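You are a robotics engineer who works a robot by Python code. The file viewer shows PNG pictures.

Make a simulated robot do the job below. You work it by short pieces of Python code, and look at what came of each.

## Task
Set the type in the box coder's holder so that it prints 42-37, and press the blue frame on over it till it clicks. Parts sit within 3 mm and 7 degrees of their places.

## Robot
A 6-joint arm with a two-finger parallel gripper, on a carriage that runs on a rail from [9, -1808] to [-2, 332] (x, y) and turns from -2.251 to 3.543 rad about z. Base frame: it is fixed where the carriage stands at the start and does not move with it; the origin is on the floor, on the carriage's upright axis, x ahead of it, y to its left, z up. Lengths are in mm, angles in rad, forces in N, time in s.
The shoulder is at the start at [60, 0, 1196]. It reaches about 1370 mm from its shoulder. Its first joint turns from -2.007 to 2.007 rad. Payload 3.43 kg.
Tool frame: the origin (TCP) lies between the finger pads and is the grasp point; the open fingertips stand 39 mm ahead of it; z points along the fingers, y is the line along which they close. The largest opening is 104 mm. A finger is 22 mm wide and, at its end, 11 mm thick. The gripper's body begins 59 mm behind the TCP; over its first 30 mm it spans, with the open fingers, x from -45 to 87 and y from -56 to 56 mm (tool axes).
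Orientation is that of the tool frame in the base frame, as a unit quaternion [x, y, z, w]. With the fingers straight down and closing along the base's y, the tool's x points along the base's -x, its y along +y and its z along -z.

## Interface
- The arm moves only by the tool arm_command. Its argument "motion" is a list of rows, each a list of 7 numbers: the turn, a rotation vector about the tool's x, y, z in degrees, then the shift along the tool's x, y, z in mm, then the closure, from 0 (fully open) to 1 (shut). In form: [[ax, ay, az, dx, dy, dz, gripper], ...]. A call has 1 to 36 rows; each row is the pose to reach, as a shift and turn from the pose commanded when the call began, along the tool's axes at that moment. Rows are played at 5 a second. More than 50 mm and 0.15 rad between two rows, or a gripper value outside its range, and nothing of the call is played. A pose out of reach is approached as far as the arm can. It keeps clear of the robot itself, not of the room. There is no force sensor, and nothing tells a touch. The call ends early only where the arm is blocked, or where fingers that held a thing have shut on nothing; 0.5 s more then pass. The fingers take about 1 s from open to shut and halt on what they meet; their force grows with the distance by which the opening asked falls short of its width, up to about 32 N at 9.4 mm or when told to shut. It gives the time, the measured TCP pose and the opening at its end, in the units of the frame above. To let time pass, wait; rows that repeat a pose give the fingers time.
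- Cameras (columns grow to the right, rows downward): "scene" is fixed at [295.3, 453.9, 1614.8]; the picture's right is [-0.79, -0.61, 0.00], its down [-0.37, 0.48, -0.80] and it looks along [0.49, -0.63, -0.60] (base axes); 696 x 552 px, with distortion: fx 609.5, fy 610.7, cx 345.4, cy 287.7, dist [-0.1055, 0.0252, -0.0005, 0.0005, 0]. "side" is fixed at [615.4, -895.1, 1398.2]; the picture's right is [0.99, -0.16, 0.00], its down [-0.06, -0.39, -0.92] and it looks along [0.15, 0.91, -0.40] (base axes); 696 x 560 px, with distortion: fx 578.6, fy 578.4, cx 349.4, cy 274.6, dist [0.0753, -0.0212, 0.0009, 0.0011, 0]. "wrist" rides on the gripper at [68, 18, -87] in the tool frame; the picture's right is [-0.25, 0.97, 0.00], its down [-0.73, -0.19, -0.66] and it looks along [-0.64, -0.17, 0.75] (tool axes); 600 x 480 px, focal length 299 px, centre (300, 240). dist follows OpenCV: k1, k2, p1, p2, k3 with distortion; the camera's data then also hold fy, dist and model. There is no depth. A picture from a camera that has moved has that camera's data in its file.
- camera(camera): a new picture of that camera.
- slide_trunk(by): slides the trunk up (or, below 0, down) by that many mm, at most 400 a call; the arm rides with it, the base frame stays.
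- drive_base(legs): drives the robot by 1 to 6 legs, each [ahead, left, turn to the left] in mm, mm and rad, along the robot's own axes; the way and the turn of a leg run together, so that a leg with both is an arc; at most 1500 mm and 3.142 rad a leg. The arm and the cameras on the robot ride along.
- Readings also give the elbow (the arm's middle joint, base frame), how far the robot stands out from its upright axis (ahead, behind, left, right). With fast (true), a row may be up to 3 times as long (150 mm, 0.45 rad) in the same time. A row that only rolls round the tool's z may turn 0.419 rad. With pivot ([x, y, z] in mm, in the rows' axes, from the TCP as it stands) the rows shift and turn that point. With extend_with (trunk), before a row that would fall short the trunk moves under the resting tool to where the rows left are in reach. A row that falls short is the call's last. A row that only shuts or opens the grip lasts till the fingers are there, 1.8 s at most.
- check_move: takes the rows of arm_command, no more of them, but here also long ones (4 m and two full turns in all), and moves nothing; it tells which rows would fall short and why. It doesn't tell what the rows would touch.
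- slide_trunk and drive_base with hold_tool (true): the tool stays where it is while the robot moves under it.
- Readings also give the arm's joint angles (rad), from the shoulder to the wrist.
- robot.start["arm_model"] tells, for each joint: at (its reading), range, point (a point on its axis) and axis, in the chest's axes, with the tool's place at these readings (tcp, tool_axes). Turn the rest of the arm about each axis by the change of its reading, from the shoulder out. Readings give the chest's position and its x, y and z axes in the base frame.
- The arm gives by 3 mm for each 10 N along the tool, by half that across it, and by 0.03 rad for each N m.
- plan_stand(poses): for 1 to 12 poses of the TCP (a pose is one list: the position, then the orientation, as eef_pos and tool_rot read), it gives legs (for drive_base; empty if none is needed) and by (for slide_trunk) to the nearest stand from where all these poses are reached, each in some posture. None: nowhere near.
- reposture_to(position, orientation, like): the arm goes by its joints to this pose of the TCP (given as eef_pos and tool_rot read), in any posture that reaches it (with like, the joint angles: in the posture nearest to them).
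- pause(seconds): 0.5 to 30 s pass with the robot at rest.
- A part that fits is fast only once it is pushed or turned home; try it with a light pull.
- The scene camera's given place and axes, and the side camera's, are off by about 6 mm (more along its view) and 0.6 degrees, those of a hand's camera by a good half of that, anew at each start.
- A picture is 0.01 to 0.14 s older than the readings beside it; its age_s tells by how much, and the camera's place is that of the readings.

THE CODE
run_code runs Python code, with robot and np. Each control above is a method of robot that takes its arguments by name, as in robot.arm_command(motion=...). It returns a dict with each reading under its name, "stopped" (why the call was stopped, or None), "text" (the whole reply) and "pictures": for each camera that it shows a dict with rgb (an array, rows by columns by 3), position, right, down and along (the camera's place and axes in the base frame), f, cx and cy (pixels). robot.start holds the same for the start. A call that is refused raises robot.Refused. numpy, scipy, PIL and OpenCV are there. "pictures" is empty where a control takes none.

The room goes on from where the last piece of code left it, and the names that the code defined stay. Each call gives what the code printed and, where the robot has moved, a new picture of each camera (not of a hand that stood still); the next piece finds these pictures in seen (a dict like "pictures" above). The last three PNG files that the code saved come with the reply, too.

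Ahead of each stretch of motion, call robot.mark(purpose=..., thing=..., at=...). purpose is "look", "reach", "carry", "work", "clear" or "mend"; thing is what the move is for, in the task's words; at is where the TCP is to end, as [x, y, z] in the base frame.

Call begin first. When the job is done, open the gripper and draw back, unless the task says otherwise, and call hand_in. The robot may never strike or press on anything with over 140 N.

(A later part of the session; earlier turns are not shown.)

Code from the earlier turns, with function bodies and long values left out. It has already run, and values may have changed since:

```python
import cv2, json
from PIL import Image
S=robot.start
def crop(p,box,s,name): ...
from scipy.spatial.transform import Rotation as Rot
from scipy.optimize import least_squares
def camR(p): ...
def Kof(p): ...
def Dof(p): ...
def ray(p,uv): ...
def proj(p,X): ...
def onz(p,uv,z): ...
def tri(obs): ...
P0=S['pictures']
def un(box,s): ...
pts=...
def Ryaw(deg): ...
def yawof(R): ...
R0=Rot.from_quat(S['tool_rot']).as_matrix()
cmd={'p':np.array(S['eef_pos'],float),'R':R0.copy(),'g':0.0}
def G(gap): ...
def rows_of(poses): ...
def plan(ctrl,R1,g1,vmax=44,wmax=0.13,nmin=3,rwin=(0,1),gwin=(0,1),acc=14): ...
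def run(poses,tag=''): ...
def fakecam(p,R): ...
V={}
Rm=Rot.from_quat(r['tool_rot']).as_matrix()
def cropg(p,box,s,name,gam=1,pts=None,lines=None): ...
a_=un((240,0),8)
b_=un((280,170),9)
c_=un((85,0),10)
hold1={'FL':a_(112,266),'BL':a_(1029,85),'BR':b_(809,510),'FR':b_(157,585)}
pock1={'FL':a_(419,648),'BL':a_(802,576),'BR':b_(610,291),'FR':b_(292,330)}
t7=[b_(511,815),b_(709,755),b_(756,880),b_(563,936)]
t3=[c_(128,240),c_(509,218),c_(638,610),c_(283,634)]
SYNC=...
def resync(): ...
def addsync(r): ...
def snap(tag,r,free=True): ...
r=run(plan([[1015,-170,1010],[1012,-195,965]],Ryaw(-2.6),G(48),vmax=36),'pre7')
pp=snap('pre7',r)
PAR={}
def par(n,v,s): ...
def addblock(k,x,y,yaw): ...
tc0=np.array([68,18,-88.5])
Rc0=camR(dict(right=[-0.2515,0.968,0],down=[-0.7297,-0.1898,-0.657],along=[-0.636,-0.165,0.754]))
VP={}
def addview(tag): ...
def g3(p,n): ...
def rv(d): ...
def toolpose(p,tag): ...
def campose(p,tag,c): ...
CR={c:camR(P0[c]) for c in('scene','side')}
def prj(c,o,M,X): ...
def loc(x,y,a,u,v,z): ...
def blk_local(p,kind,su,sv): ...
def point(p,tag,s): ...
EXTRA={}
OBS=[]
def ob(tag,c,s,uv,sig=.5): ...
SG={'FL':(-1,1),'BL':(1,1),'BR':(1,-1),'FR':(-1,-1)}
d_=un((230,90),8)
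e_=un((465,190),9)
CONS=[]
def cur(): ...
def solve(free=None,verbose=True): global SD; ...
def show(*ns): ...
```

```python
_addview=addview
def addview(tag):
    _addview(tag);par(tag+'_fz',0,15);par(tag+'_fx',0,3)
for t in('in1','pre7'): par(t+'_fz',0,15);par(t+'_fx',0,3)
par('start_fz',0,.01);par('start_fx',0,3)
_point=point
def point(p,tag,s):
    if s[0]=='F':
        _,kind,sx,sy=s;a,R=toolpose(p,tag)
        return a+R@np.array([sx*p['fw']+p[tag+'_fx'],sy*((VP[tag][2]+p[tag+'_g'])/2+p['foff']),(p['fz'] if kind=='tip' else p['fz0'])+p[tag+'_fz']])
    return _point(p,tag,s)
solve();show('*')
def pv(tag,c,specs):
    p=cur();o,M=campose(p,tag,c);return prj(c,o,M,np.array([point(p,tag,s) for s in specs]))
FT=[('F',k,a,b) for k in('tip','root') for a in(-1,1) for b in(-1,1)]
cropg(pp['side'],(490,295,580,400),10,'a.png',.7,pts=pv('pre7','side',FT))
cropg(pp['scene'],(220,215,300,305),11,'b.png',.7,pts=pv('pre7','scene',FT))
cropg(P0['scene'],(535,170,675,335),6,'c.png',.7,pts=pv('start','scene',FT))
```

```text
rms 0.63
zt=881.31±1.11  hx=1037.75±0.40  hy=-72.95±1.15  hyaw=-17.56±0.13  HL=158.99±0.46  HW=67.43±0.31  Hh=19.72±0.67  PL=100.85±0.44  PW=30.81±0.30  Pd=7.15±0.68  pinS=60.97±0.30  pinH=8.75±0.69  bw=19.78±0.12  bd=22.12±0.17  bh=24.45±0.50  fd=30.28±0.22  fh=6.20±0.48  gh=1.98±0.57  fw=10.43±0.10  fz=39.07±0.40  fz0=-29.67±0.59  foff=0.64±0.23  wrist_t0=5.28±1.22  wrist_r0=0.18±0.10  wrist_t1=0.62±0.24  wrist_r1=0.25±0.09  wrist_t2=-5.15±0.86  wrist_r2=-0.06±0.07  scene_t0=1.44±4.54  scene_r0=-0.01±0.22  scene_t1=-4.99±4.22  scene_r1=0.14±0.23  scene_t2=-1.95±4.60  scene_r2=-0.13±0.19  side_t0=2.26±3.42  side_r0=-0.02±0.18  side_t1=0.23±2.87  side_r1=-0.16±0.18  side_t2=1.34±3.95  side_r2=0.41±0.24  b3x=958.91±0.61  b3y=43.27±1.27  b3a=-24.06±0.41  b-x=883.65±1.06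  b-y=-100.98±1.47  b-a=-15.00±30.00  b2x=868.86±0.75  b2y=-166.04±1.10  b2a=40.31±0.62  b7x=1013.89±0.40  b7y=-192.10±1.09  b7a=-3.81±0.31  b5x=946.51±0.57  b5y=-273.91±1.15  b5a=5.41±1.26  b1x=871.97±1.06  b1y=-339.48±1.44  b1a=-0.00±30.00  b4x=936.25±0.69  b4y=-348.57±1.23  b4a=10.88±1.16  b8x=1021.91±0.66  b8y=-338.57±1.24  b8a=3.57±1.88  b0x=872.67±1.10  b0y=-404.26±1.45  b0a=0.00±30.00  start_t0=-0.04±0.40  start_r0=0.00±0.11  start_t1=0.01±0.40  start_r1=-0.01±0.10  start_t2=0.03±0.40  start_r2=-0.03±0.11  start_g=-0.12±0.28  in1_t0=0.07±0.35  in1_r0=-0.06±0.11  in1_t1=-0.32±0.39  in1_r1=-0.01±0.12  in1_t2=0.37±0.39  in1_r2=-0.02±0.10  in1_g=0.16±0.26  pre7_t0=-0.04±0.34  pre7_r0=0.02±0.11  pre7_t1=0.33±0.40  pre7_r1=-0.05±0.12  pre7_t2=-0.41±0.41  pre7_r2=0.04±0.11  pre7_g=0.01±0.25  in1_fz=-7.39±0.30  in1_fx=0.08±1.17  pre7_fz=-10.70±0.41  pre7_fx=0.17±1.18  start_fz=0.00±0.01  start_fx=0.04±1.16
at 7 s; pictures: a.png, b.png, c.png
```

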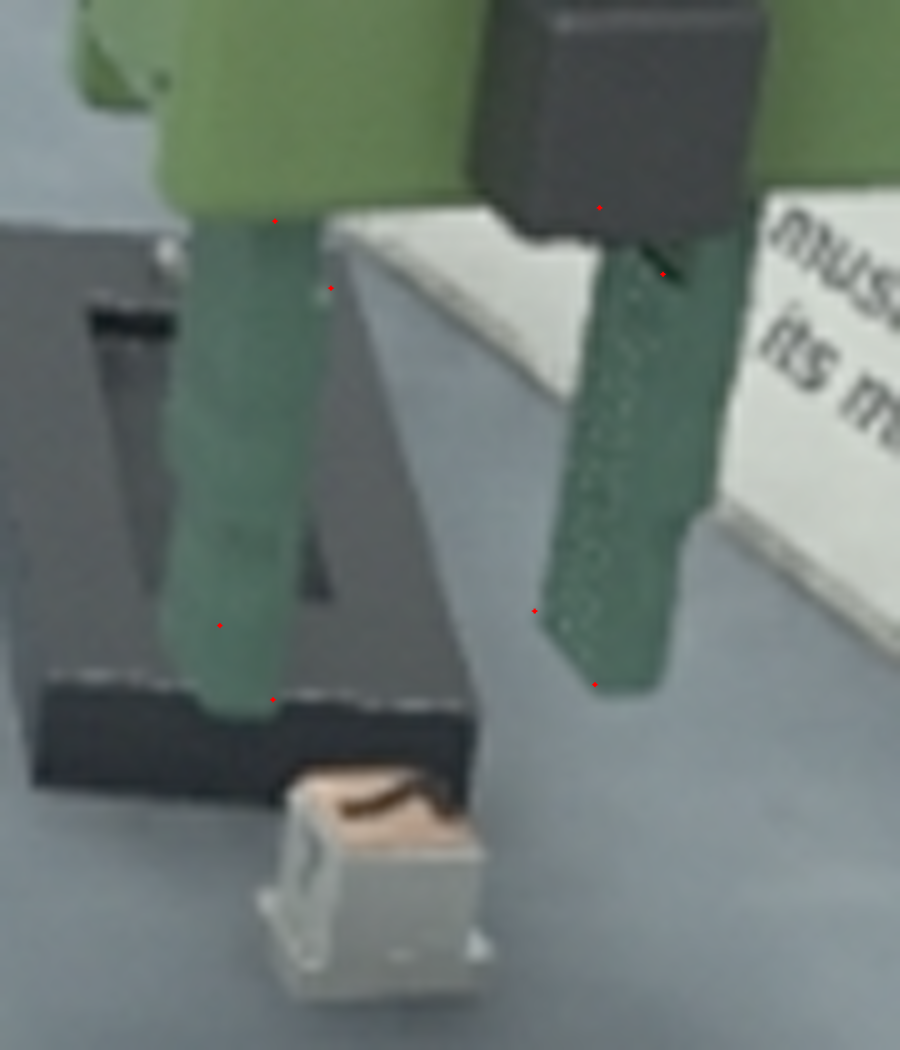

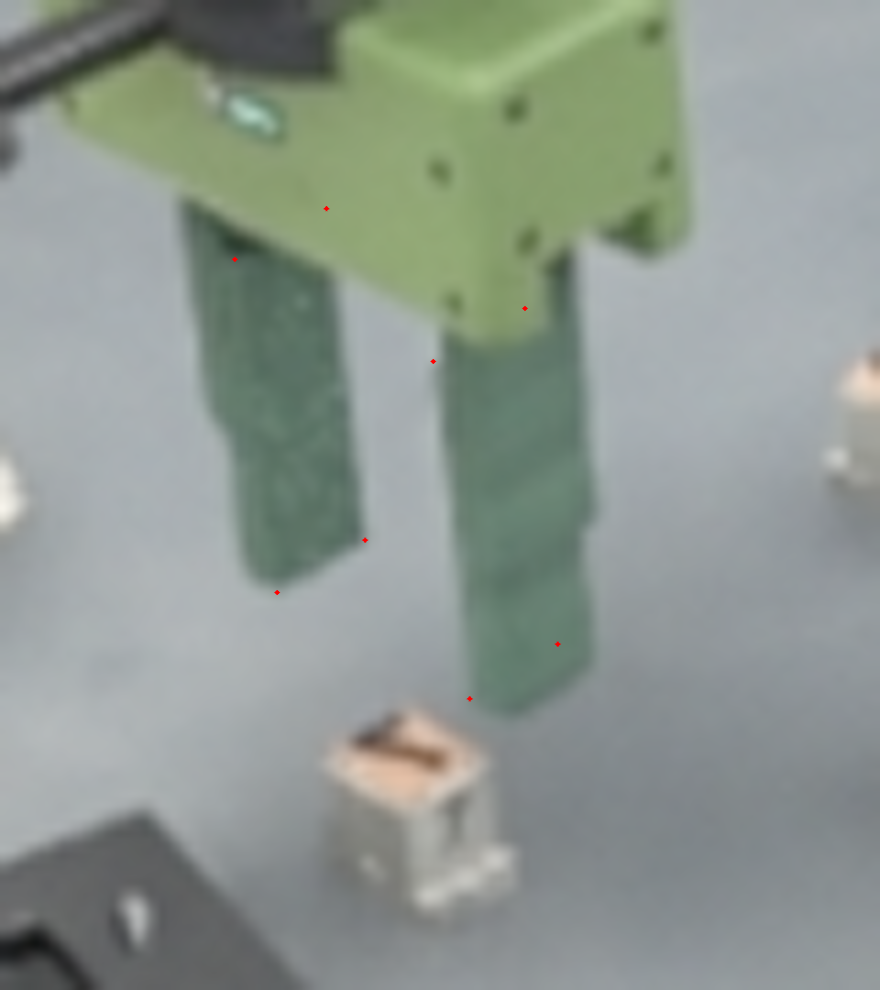

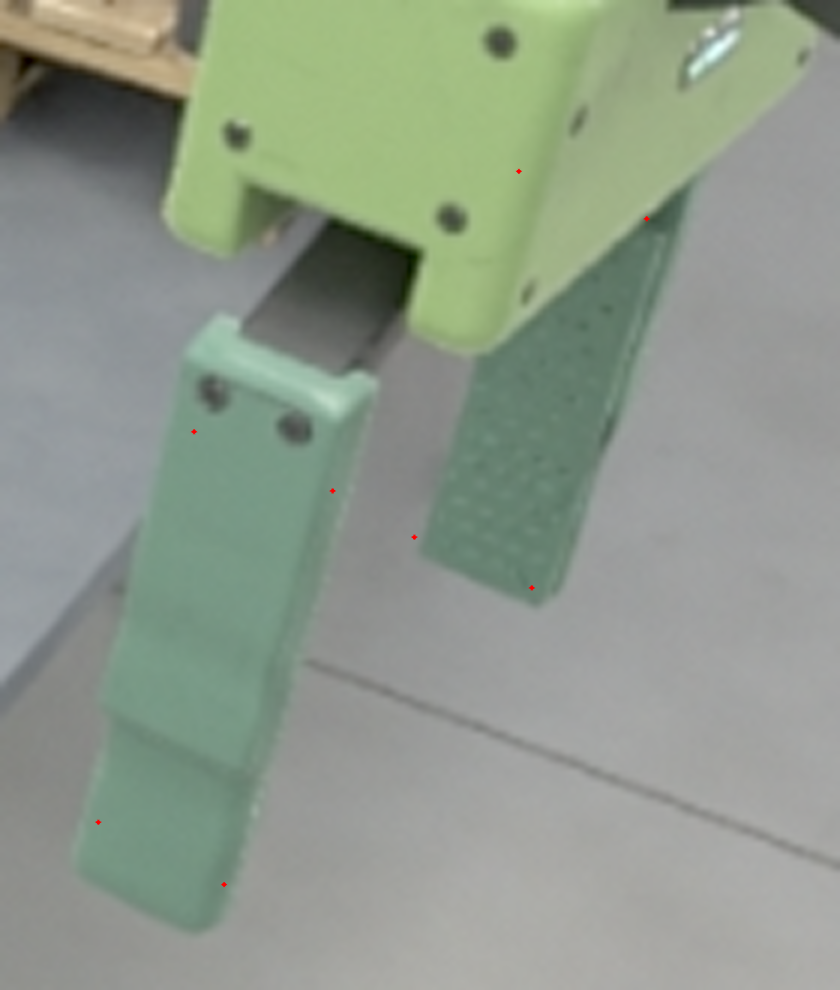

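```python
addview=_addview
for t in('start','in1','pre7'): PAR.pop(t+'_fz');PAR.pop(t+'_fx')
par('fk',.19,.05)
def point(p,tag,s):
    if s[0]=='F':
        _,kind,sx,sy=s;a,R=toolpose(p,tag);g=VP[tag][2]+p[tag+'_g']
        return a+R@np.array([sx*p['fw'],sy*(g/2+p['foff']),(p['fz'] if kind=='tip' else p['fz0'])-p['fk']*(104-g)])
    return _point(p,tag,s)
e_=un((490,295),10);ob('pre7','side',('F','tip',1,1),e_(538,618),.7);ob('pre7','side',('F','tip',-1,1),e_(597,693),.7);ob('pre7','side',('F','tip',-1,-1),e_(275,712),.7)
e_=un((220,215),11);ob('pre7','scene',('F','tip',-1,1),e_(365,541),.7);ob('pre7','scene',('F','tip',1,1),e_(278,590),.8)
e_=un((535,170),6);ob('start','scene',('F','tip',-1,1),e_(419,553),.8);ob('start','scene',('F','tip',1,1),e_(540,607),.8)
solve();show('zt','h*','H*','P*','f*','wrist*','b7*','bw','bd','bh')
cropg(P0['side'],(450,425,550,525),12,'a.png',.8)
cropg(V['pre7'][0]['wrist'],(0,0,60,80),12,'b.png',.7)
```

```text
rms 0.95
  out ('start', 'scene', ('B', '2', 'glyph', 0, 0)) [ 3.72 -2.29]
  out ('start', 'scene', ('H', 'top', -1, 1)) [-2.35  0.02]
  out ('start', 'scene', ('H', 'top', 1, 1)) [-3.51 -0.05]
  out ('start', 'scene', ('F', 'tip', -1, 1)) [-3.12  0.37]
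zt=882.50±0.97  hx=1037.72±0.38  hy=-73.27±0.56  hyaw=-17.56±0.13  HL=157.84±0.53  HW=66.80±0.32  Hh=19.35±0.67  PL=100.17±0.47  PW=30.57±0.31  Pd=7.17±0.68  bw=19.57±0.12  bd=21.87±0.17  bh=24.15±0.50  fd=29.92±0.22  fh=6.12±0.47  fw=10.36±0.09  fz=39.01±0.40  fz0=-29.24±0.56  foff=0.42±0.20  wrist_t0=4.80±0.39  wrist_r0=0.21±0.10  wrist_t1=0.45±0.22  wrist_r1=0.22±0.09  wrist_t2=-4.32±0.79  wrist_r2=-0.07±0.07  b7x=1014.07±0.38  b7y=-191.34±0.59  b7a=-3.84±0.31  fk=0.19±0.00
at 7 s; pictures: a.png, b.png
```

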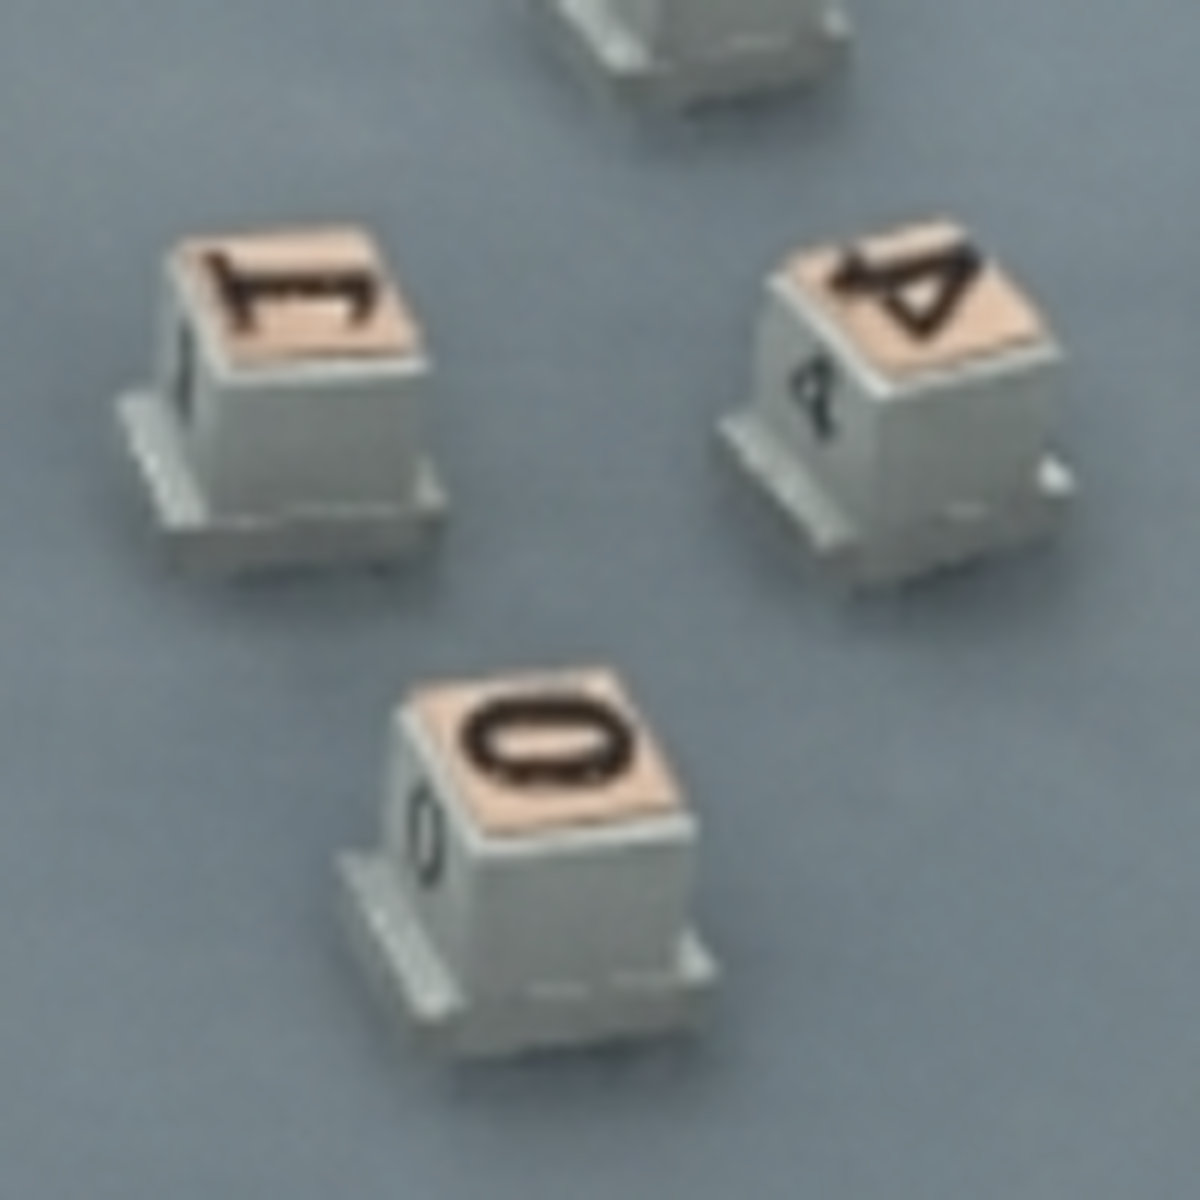

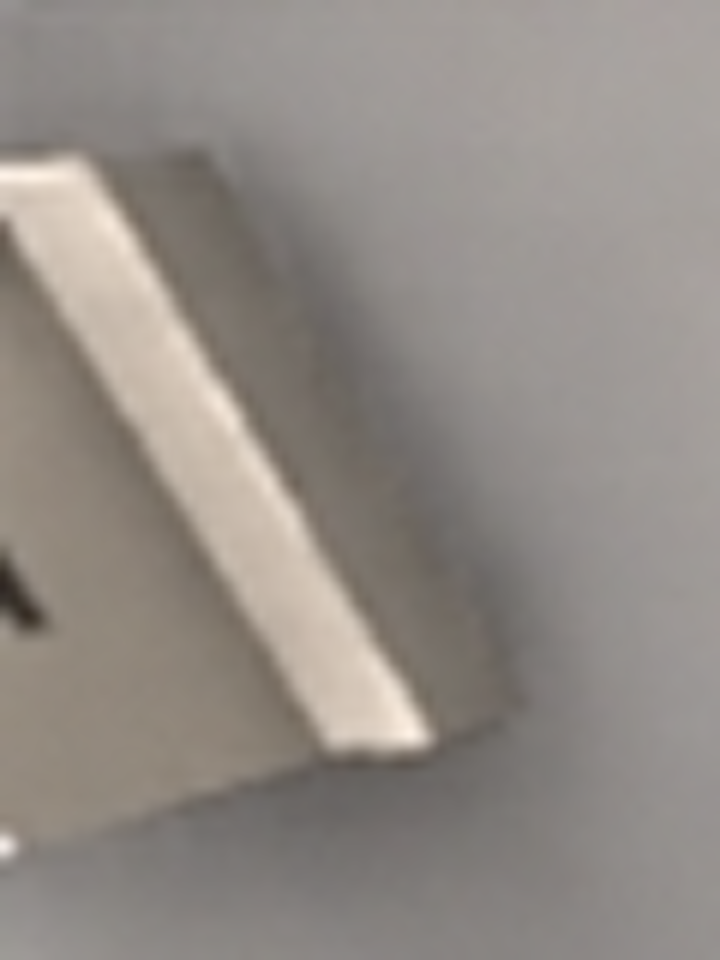

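```python
import types
_ls=least_squares
def least_squares(f,x0,J=None,**kw):
    if J is None: return _ls(f,x0,**kw)
    x=np.array(x0,float)
    for it in range(15):
        r_=f(x);Jm=J(x);wt=(1+(r_/2)**2)**-.25 if it>0 else np.ones(len(r_))
        dx=np.linalg.lstsq(Jm*wt[:,None],-r_*wt,rcond=None)[0];x+=dx
        if np.abs(dx).max()<.003: break
    return types.SimpleNamespace(x=x,fun=f(x),jac=Jm*wt[:,None])
solve();show('zt','h*','H*','P*','f*','wrist*','b7*','bw','bd','bh','pre7*','scene*','side*')
resync()
p=cur();a,R=toolpose(p,'pre7');print(a,yawof(R),cmd['p'],yawof(cmd['R']),R.T@(np.array([p['b7x'],p['b7y'],p['zt']])-a))
```

```text
rms 0.95
  out ('start', 'scene', ('B', '2', 'glyph', 0, 0)) [ 3.72 -2.29]
  out ('start', 'scene', ('H', 'top', -1, 1)) [-2.35  0.02]
  out ('start', 'scene', ('H', 'top', 1, 1)) [-3.51 -0.05]
  out ('start', 'scene', ('F', 'tip', -1, 1)) [-3.12  0.37]
zt=882.50±0.91  hx=1037.72±0.37  hy=-73.27±0.46  hyaw=-17.56±0.13  HL=157.84±0.45  HW=66.80±0.29  Hh=19.35±0.63  PL=100.17±0.41  PW=30.57±0.28  Pd=7.17±0.64  bw=19.57±0.12  bd=21.87±0.16  bh=24.15±0.47  fd=29.92±0.21  fh=6.12±0.45  fw=10.36±0.08  fz=39.01±0.40  fz0=-29.24±0.53  foff=0.42±0.19  wrist_t0=4.80±0.36  wrist_r0=0.21±0.10  wrist_t1=0.45±0.21  wrist_r1=0.22±0.08  wrist_t2=-4.32±0.73  wrist_r2=-0.07±0.06  scene_t0=41.25±1.66  scene_r0=-2.96±0.10  scene_t1=26.91±3.89  scene_r1=-2.02±0.19  scene_t2=-76.29±1.94  scene_r2=-1.04±0.14  side_t0=7.14±3.32  side_r0=0.02±0.18  side_t1=7.39±2.67  side_r1=-0.10±0.18  side_t2=-1.04±3.83  side_r2=0.29±0.24  b7x=1014.07±0.37  b7y=-191.34±0.48  b7a=-3.84±0.30  pre7_t0=-0.01±0.33  pre7_r0=0.06±0.11  pre7_t1=0.82±0.40  pre7_r1=-0.09±0.11  pre7_t2=-0.59±0.37  pre7_r2=0.01±0.10  pre7_g=0.14±0.24  fk=0.19±0.00
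resync [-0.1  -0.   -0.01] [-0.21 -0.62  0.56] res [[0.4, -0.2, -0.4], [-0.0, 0.6, -0.1], [-0.4, -0.4, 0.5]]
[1011.39 -195.18  965.51] -2.7443875169885765 [1011.79 -195.62  965.56] -2.6105994374546886 [ 3.96  2.74 83.01]
at 7 s; pictures: none, as the robot has not moved
```

```python
OBS[:]=[(o[0],o[1],(o[2][0],o[2][1],o[2][2],-1),o[3],o[4]) if (o[0]=='start' and o[1]=='scene' and o[2][0]=='F') else o for o in OBS]
for n in PAR:
    if n.startswith('scene_'): PAR[n][0]=0
solve();show('zt','h*','H*','P*','f*','wrist*','b7*','bw','bd','bh','pre7*','scene*','side*')
p=cur();a,R=toolpose(p,'pre7');print(a,yawof(R),cmd['p'],yawof(cmd['R']),R.T@(np.array([p['b7x'],p['b7y'],p['zt']])-a))
```

```text
rms 0.62
zt=881.96±0.91  hx=1037.80±0.37  hy=-72.82±0.44  hyaw=-17.54±0.12  HL=158.98±0.41  HW=67.37±0.28  Hh=19.62±0.63  PL=100.85±0.40  PW=30.80±0.28  Pd=7.15±0.65  bw=19.76±0.12  bd=22.09±0.16  bh=24.42±0.48  fd=30.24±0.20  fh=6.19±0.46  fw=10.48±0.08  fz=39.09±0.40  fz0=-29.86±0.53  foff=0.76±0.19  wrist_t0=5.46±0.36  wrist_r0=0.20±0.10  wrist_t1=0.69±0.21  wrist_r1=0.25±0.08  wrist_t2=-5.52±0.72  wrist_r2=-0.05±0.06  scene_t0=4.32±1.77  scene_r0=0.15±0.11  scene_t1=-6.42±3.55  scene_r1=0.09±0.17  scene_t2=0.89±1.96  scene_r2=0.00±0.13  side_t0=2.71±3.21  side_r0=0.00±0.18  side_t1=1.71±2.53  side_r1=-0.16±0.17  side_t2=1.36±3.80  side_r2=0.45±0.23  b7x=1013.98±0.37  b7y=-191.88±0.44  b7a=-3.80±0.30  pre7_t0=-0.02±0.33  pre7_r0=0.03±0.11  pre7_t1=0.28±0.35  pre7_r1=-0.04±0.11  pre7_t2=-0.48±0.36  pre7_r2=0.04±0.10  pre7_g=0.01±0.23  fk=0.19±0.00
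[1011.38 -195.72  965.62] -2.7088304152416702 [1011.79 -195.62  965.56] -2.6105994374546886 [ 4.    2.73 83.65]
at 7 s; pictures: none, as the robot has not moved
```

```python
def tipz(gap): return 39.1-.19*(104-gap)
def grasp_pose(k,off=2.5):
    p=cur();return loc(p[f'b{k}x'],p[f'b{k}y'],p[f'b{k}a'],0,-off,p['zt']+12+tipz(20.5)),Ryaw(p[f'b{k}a'])
def grip_block(k):
    g,R=grasp_pose(k)
    robot.mark(purpose='reach',thing='type '+k,at=g.round(1).tolist())
    ps=plan([g+[0,0,28],g],R,G(36),vmax=20,acc=8,rwin=(0,.6))
    ps+=[(g,R,G(36)),(g,R,G(13))]
    return run(ps,'grip'+k)
r=grip_block('7');pp=snap('grip7',r,False)
cropg(pp['wrist'],(260,130,380,260),9,'a.png',.7)
```

```text
grip7 t 8.8 stopped None pos [1013.8, -195.1, 918.6] err [-0.01 -0.72  1.41] rot err deg [0.08 0.08 0.15] gap 22.2
at 9 s; pictures: scene, wrist, side, a.png
```

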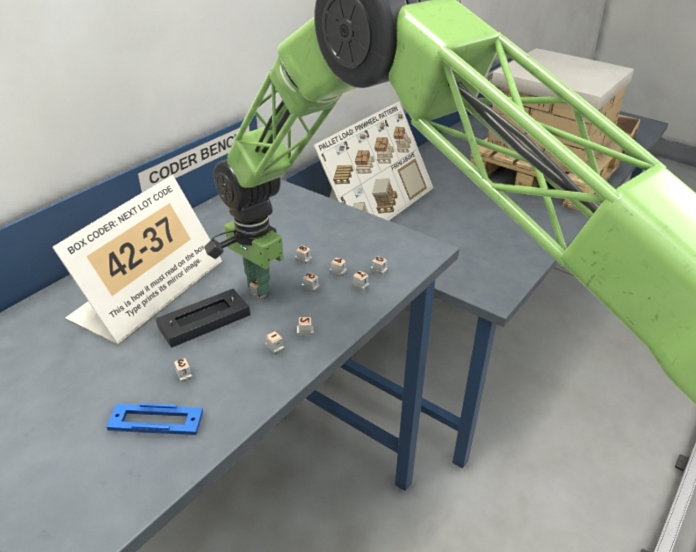

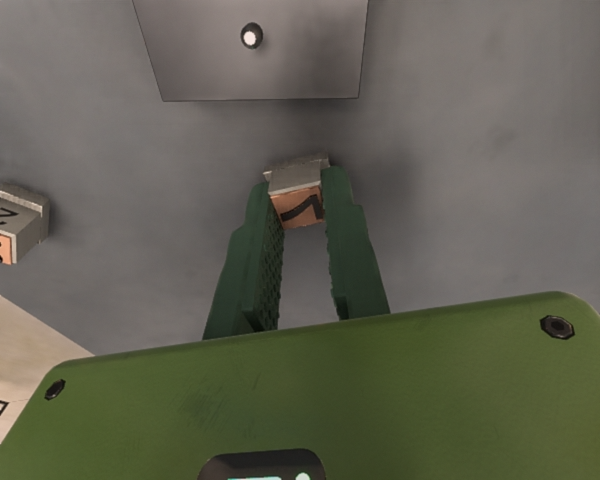

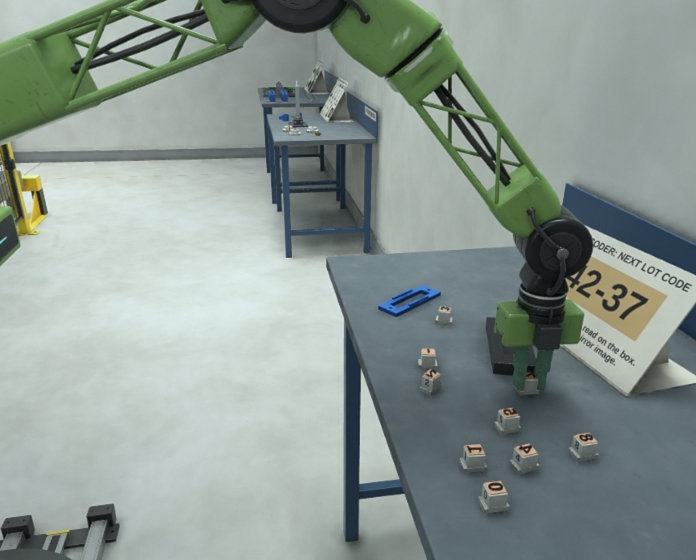

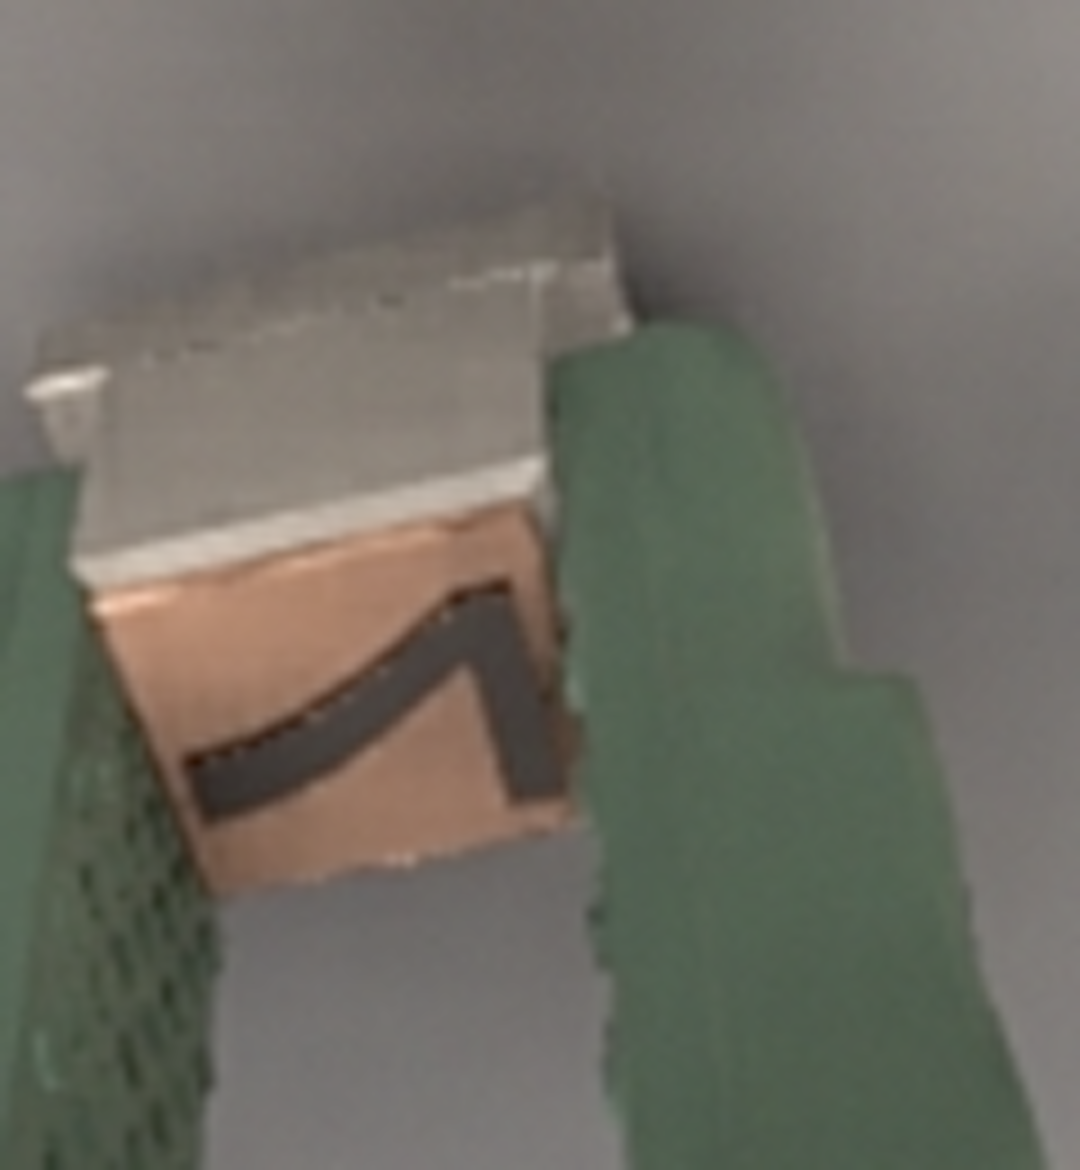

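```python
addview('grip7')
def addheld(k,tag):
    p=cur();a,R=toolpose(p,tag);q=R.T@(np.array([p[f'b{k}x'],p[f'b{k}y'],p['zt']])-a)
    par(f'g{k}_t0',q[0],1.5);par(f'g{k}_t1',0,.4);par(f'g{k}_t2',q[2],2)
    for j,s in enumerate((.3,.6,.3)): par(f'g{k}_r{j}',0,s)
    def c(p):
        a,R=toolpose(p,tag);return ((a+R@g3(p,f'g{k}_t'))[2]-p['zt']-.1)/.2
    CONS.append(c)
def heldpt(p,tag,s):
    _,k,kind,su,sv=s;u,v,z=blk_local(p,kind,su,sv);a,R=toolpose(p,tag)
    return a+R@(g3(p,f'g{k}_t')+rv(g3(p,f'g{k}_r'))@np.array([v,u,-z]))
EXTRA['G']=heldpt
addheld('7','grip7')
e_=un((260,130),9)
for s,u in [(('top',-1,1),(68,562)),(('top',1,1),(547,452)),(('fl',-1,1),(22,386)),(('fl',1,1),(612,256)),(('neck',-1,1),(108,366))]: ob('grip7','wrist',('G','7',*s),e_(*u),.4)
ob('grip7','wrist',('H','top',-1,-1),(163,100.5),.7);ob('grip7','wrist',('H','top',1,-1),(358,97),.7)
solve();show('zt','h*','H*','P*','g7*','bw','bd','bh','fd')
def slot_pose(k,v,h,u=0,da=0):
    """TCP pose that puts the held block's foot centre at (u,v) of the holder, h above the pocket floor"""
    p=cur();R=Ryaw(p['hyaw']+da+p[f'g{k}_r2'])
    return loc(p['hx'],p['hy'],p['hyaw'],u,v,p['zt']+p['Hh']-p['Pd']+h)-R@g3(p,f'g{k}_t'),R
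t,R=slot_pose('7',39,10.5);print(t)
robot.mark(purpose='carry',thing='type 7',at=slot_pose('7',40.3,0)[0].round(1).tolist())
c0=cmd['p'].copy()
ps=plan([c0+[0,0,75],c0+[0,0,70],t+[0,0,50],t+[0,0,35],t],R,cmd['g'],vmax=32,acc=9,rwin=(.15,.85))
print(np.array([q[0]-c0 for q in ps]).round().tolist())
r=run(ps,'hov7');pp=snap('hov7',r)
cropg(pp['wrist'],(230,90,380,240),8,'a.png',.6)
```

```text
rms 0.64
zt=882.32±0.81  hx=1037.76±0.32  hy=-72.92±0.40  hyaw=-17.52±0.12  HL=158.81±0.39  HW=67.34±0.27  Hh=19.68±0.60  PL=100.75±0.39  PW=30.75±0.28  Pd=7.22±0.65  bw=19.72±0.11  bd=22.09±0.14  bh=24.38±0.46  fd=30.30±0.18  g7_t0=2.64±0.38  g7_t1=-0.13±0.15  g7_t2=35.72±0.81  g7_r0=-0.16±0.25  g7_r1=-0.29±0.43  g7_r2=0.21±0.25
[1048.85  -38.29  941.  ]
[[0.0, 0.0, 4.0], [0.0, 0.0, 17.0], [1.0, 3.0, 38.0], [5.0, 23.0, 59.0], [12.0, 52.0, 66.0], [18.0, 82.0, 66.0], [25.0, 112.0, 64.0], [31.0, 140.0, 56.0], [35.0, 154.0, 41.0], [35.0, 156.0, 28.0], [35.0, 156.0, 24.0]]
hov7 t 11.5 stopped None pos [1048.1, -38.9, 941.7] err [-0.75 -0.61  0.7 ] rot err deg [ 0.23 -0.12 -0.1 ] gap 22.2
at 11 s; pictures: scene, wrist, side, a.png
```

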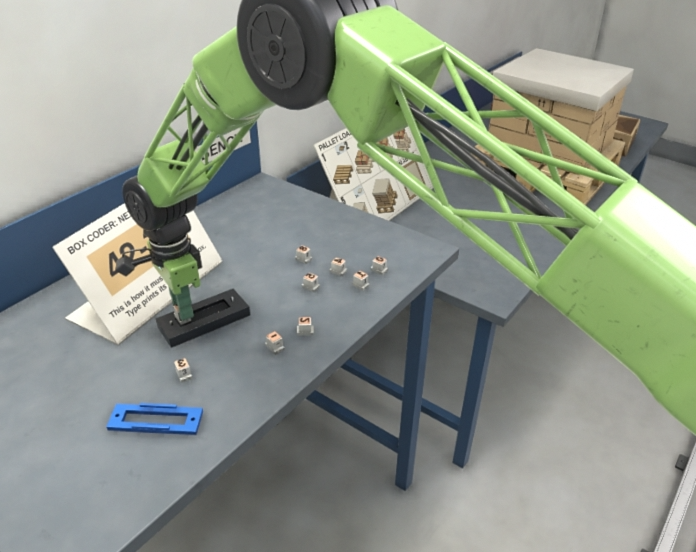

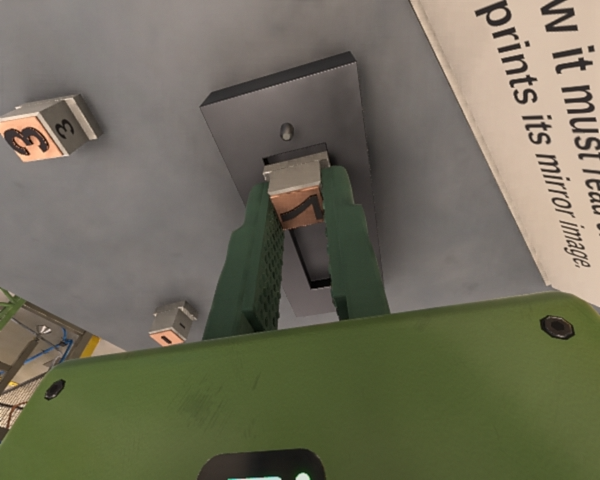

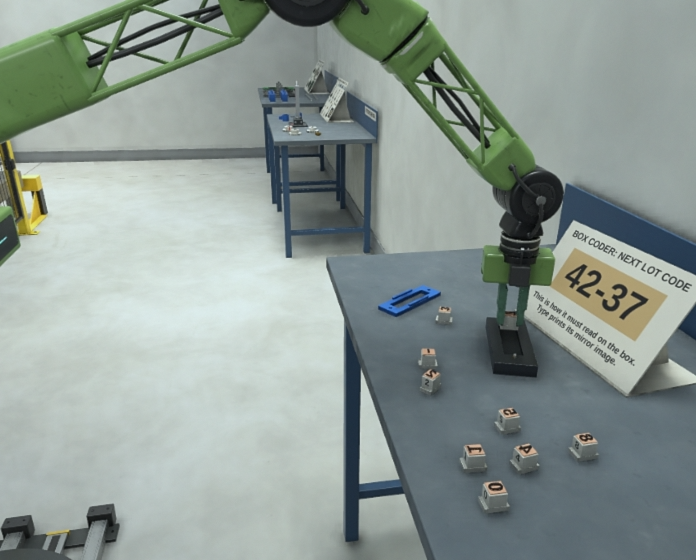

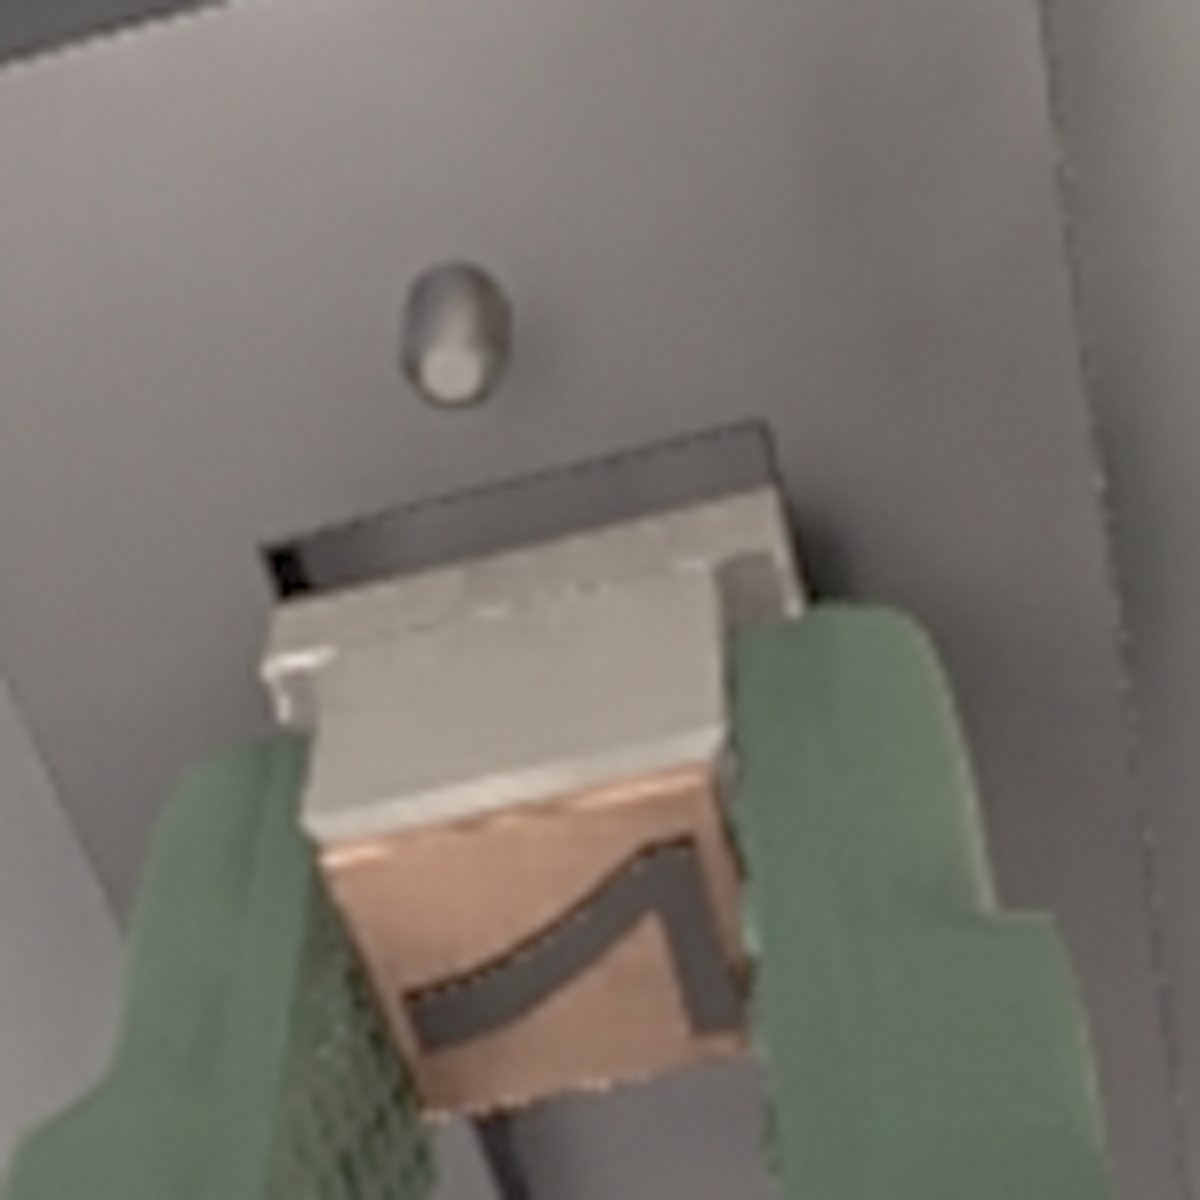

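```python
addview('hov7')
def tiles(tag,specs,name,c='wrist',half=9,s=16,cols=4,gam=.6):
    """enlarged tiles round the predicted points; returns pick functions"""
    uv=pv(tag,c,specs);im=V[tag][0][c]['rgb'];pad=cv2.copyMakeBorder(im,60,60,60,60,cv2.BORDER_REPLICATE)
    n=len(specs);rows=-(-n//cols);T=2*half*s;out=np.zeros((rows*T,cols*T,3),np.uint8);org=[]
    for i,u in enumerate(uv):
        x0,y0=int(round(u[0]))-half,int(round(u[1]))-half;org.append((x0,y0))
        t=cv2.resize(pad[y0+60:y0+60+2*half,x0+60:x0+60+2*half].astype(np.float32),None,fx=s,fy=s,interpolation=cv2.INTER_CUBIC)
        lo,hi=t.min(),t.max();t=(255*np.clip((t-lo)/(hi-lo+1e-6),0,1)**.85).astype(np.uint8).copy()
        cx,cy=int((u[0]-x0+.5)*s),int((u[1]-y0+.5)*s);cv2.circle(t,(cx,cy),2,(255,0,0),-1)
        cv2.putText(t,f'{i} ({cx+i%cols*T},{cy+i//cols*T})',(4,16),0,.5,(0,255,255),1);t[0]=255;t[:,0]=255
        out[i//cols*T:(i//cols+1)*T,i%cols*T:(i%cols+1)*T]=t
    Image.fromarray(out).save(name)
    def pick(d,sig=.35):
        for i,(x,y) in d.items(): ob(tag,c,specs[i],(org[i][0]+(x-i%cols*T+.5)/s-.5,org[i][1]+(y-i//cols*T+.5)/s-.5),sig)
    return pick
pk1=tiles('hov7',[('H','pk',-1,1),('H','pk',1,1),('G','7','bot',-1,1),('G','7','bot',1,1),('H','top',-1,1),('H','top',1,1),('H','bot',-1,1),('H','bot',1,1),('H','pk',-1,-1),('H','pf',-1,-1),('H','top',-1,-1),('H','pin',0,1),('G','7','top',-1,1),('G','7','top',1,1),('G','7','fl',-1,1),('G','7','fl',1,1)],'a.png')
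cropg(pp['wrist'],(0,80,115,175),9,'b.png',.7)
cropg(pp['wrist'],(140,290,210,355),14,'c.png',.7)
```

```text
at 11 s; pictures: a.png, b.png, c.png
```

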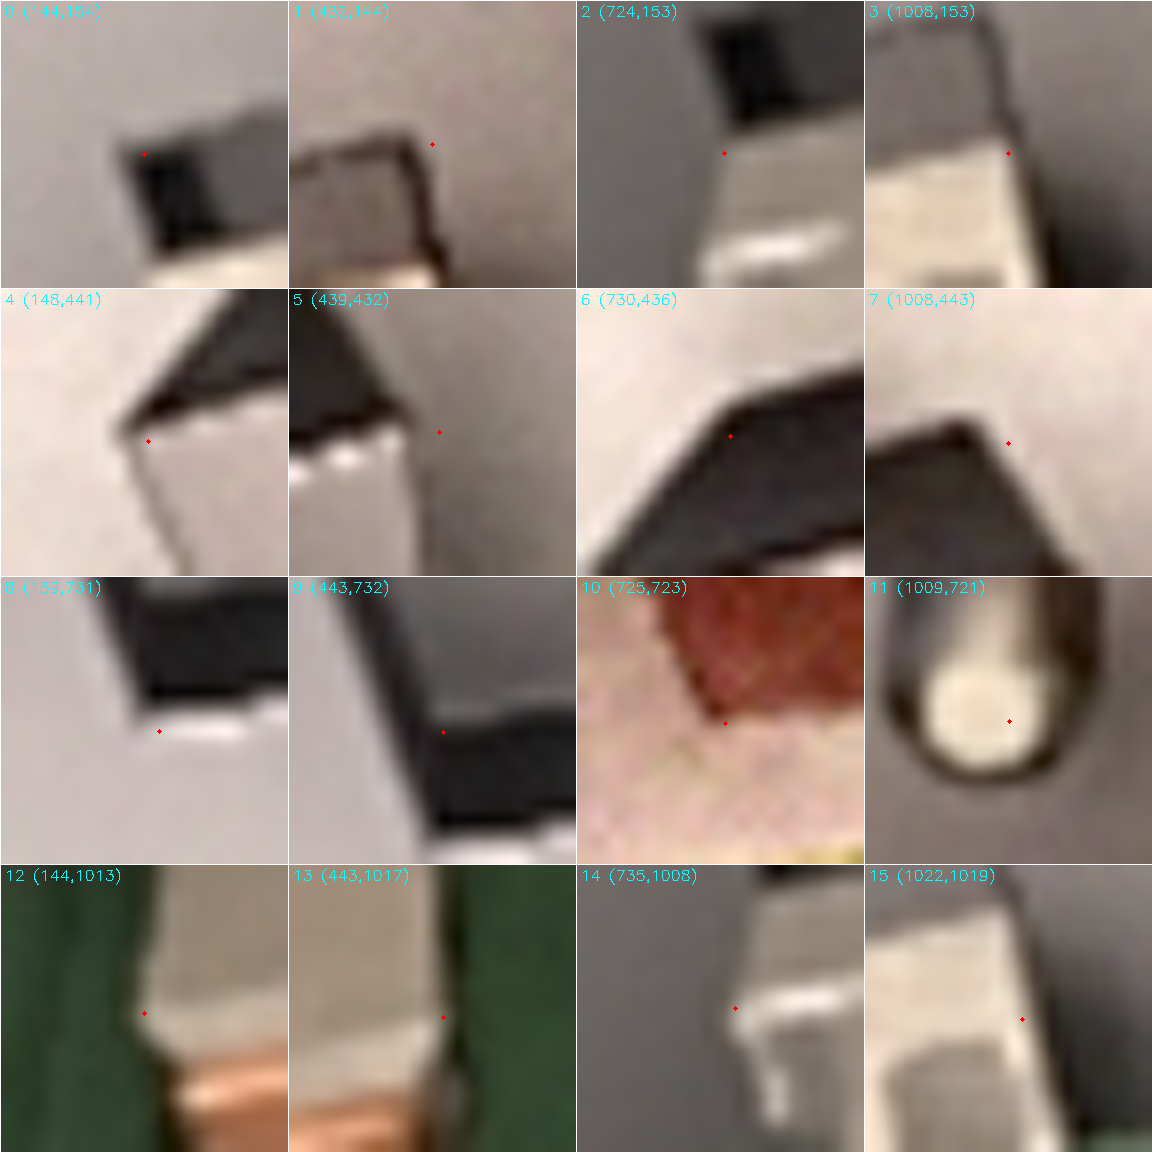

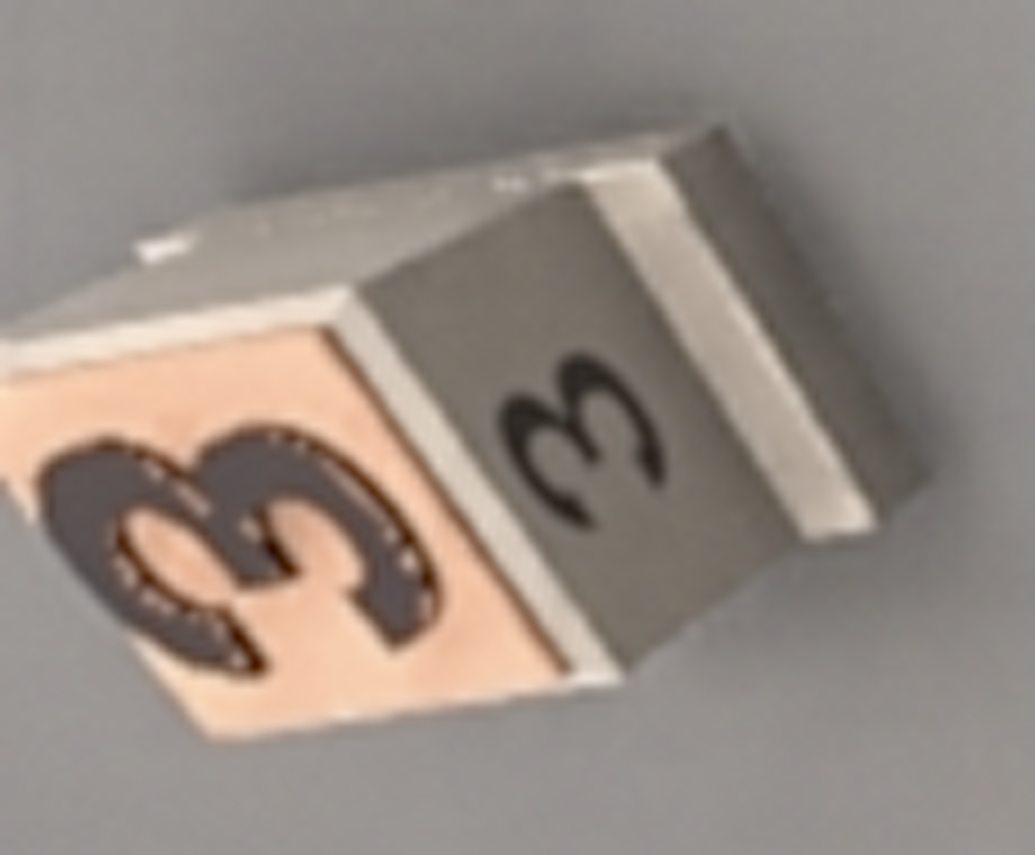

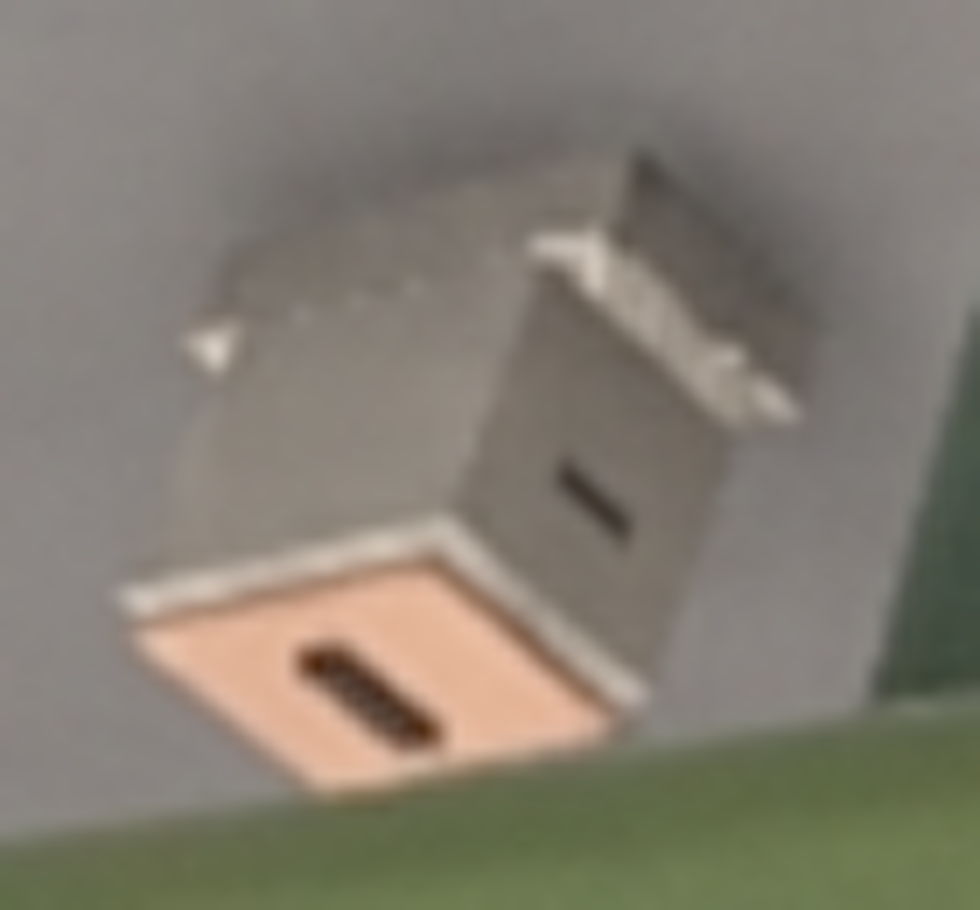

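```python
pk1({0:(119,143),1:(415,134),2:(724,140),3:(1006,138),4:(120,436),5:(409,424),6:(728,405),7:(973,418),8:(138,718),9:(432,729),10:(711,725),11:(984,716),12:(141,1012),13:(443,1014),14:(730,1010),15:(1022,1021)},.3)
e_=un((0,80),9)
for s,u in [(('top',1,1),(350,287)),(('top',1,-1),(626,682)),(('fl',1,1),(656,158)),(('fl',1,-1),(880,529)),(('neck',1,1),(580,179)),(('neck',1,-1),(805,541)),(('bot',1,1),(722,122)),(('bot',1,-1),(936,474)),(('fl',-1,1),(132,243))]: ob('hov7','wrist',('B','3',*s),e_(*u))
e_=un((140,290),14)
for s,u in [(('top',1,1),(445,513)),(('top',1,-1),(655,698)),(('top',-1,1),(112,597)),(('fl',1,1),(600,230)),(('fl',1,-1),(803,412)),(('bot',1,1),(638,146)),(('fl',-1,1),(182,342))]: ob('hov7','wrist',('B','-',*s),e_(*u))
solve();show('zt','h*','H*','P*','g7*','bw','bd','bh','fd','fh','hov7*','wrist*','pin*')
def inH(X):
    p=cur();a=np.radians(p['hyaw']);d=np.array(X)-[p['hx'],p['hy'],p['zt']+p['Hh']-p['Pd']]
    return np.array([d[0]*np.cos(a)+d[1]*np.sin(a),-d[0]*np.sin(a)+d[1]*np.cos(a),d[2]])
def heldrep(tag,k):
    p=cur();Cn=np.array([inH(point(p,tag,('G',k,'bot',*SG[n]))) for n in SG])
    d=Cn[1]-Cn[0];ya=np.degrees(np.arctan2(d[1],d[0]))
    print('foot corners (u,v,h)',Cn.round(2).tolist(),'centre',Cn.mean(0),'yaw',ya.round(2));return Cn.mean(0),ya
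heldrep('hov7','7')
for t in('in1','pre7','hov7'): print(t,toolpose(cur(),t)[0]-SYNC[V[t][2]][0],np.degrees(Rot.from_matrix(toolpose(cur(),t)[1]@SYNC[V[t][2]][1].T).as_rotvec()))
```

```text
rms 0.68
zt=881.22±0.68  hx=1037.68±0.26  hy=-72.62±0.34  hyaw=-17.48±0.10  HL=158.69±0.33  HW=67.14±0.20  Hh=21.12±0.30  PL=100.66±0.27  PW=30.85±0.16  Pd=7.17±0.31  pinS=60.82±0.20  pinH=8.81±0.44  bw=19.75±0.09  bd=22.15±0.12  bh=25.08±0.21  fd=30.34±0.14  fh=6.96±0.18  wrist_t0=5.42±0.33  wrist_r0=0.21±0.08  wrist_t1=0.63±0.19  wrist_r1=0.23±0.08  wrist_t2=-5.35±0.66  wrist_r2=-0.03±0.06  g7_t0=2.63±0.32  g7_t1=-0.18±0.12  g7_t2=36.50±0.69  g7_r0=-0.12±0.19  g7_r1=-0.19±0.30  g7_r2=0.19±0.19  hov7_t0=0.24±0.26  hov7_r0=-0.04±0.09  hov7_t1=-0.36±0.28  hov7_r1=-0.01±0.10  hov7_t2=0.15±0.27  hov7_r2=0.01±0.08  hov7_g=0.00±0.30
foot corners (u,v,h) [[-15.15, 47.69, 10.13], [15.2, 47.61, 10.23], [15.14, 27.86, 10.23], [-15.2, 27.94, 10.13]] centre [-0.   37.78 10.18] yaw -0.16
in1 [-0.09  0.28  0.74] [0.15 0.05 0.03]
pre7 [-0.43  0.13  0.28] [ 0.1   0.21 -0.09]
hov7 [-0.5  -0.97  0.85] [ 0.15 -0.11 -0.13]
at 11 s; pictures: none, as the robot has not moved
```

```python
def Hvec(u,v,h):
    return loc(0,0,cur()['hyaw'],u,v,h)
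def insert(tag,k,v_in,v_end,h_end=0.0,u=0):
    c,ya=heldrep(tag,k);c0=cmd['p'].copy();R=Rot.from_euler('z',-ya,degrees=True).as_matrix()@cmd['R'];g=cmd['g']
    at=lambda v,h:(c0+Hvec(u-c[0],v-c[1],h-c[2]),R,g)
    ps=[at(v_in,min(c[2],9.5)),at(v_in,8),at(v_in,6),at(v_in,3.5),at((v_in+v_end)/2,1.5),at(v_end,.6),at(v_end,h_end)]
    robot.mark(purpose='carry',thing='type '+k,at=ps[-1][0].round(1).tolist())
    return run(ps,'set'+k)
r=insert('hov7','7',39.0,40.3);pp=snap('set7',r,False);addview('set7')
cropg(pp['wrist'],(230,90,380,240),8,'a.png',.6)
HS=[('H','top',-1,1),('H','top',1,1),('H','bot',-1,1),('H','bot',1,1),('H','pk',-1,-1),('H','pf',-1,-1),('H','top',-1,-1),('H','pin',0,1)]
def GS(k): return [('G',k,'top',-1,1),('G',k,'top',1,1),('G',k,'fl',-1,1),('G',k,'fl',1,1)]
pk1=tiles('set7',HS+GS('7'),'b.png')
```

```text
foot corners (u,v,h) [[-15.15, 47.69, 10.13], [15.2, 47.61, 10.23], [15.14, 27.86, 10.23], [-15.2, 27.94, 10.13]] centre [-0.   37.78 10.18] yaw -0.16
set7 t 13.0 stopped None pos [1049.7, -37.1, 930.7] err [ 0.09 -1.22 -0.12] rot err deg [ 0.12  0.23 -0.25] gap 22.2
at 13 s; pictures: scene, wrist, side, a.png, b.png
```

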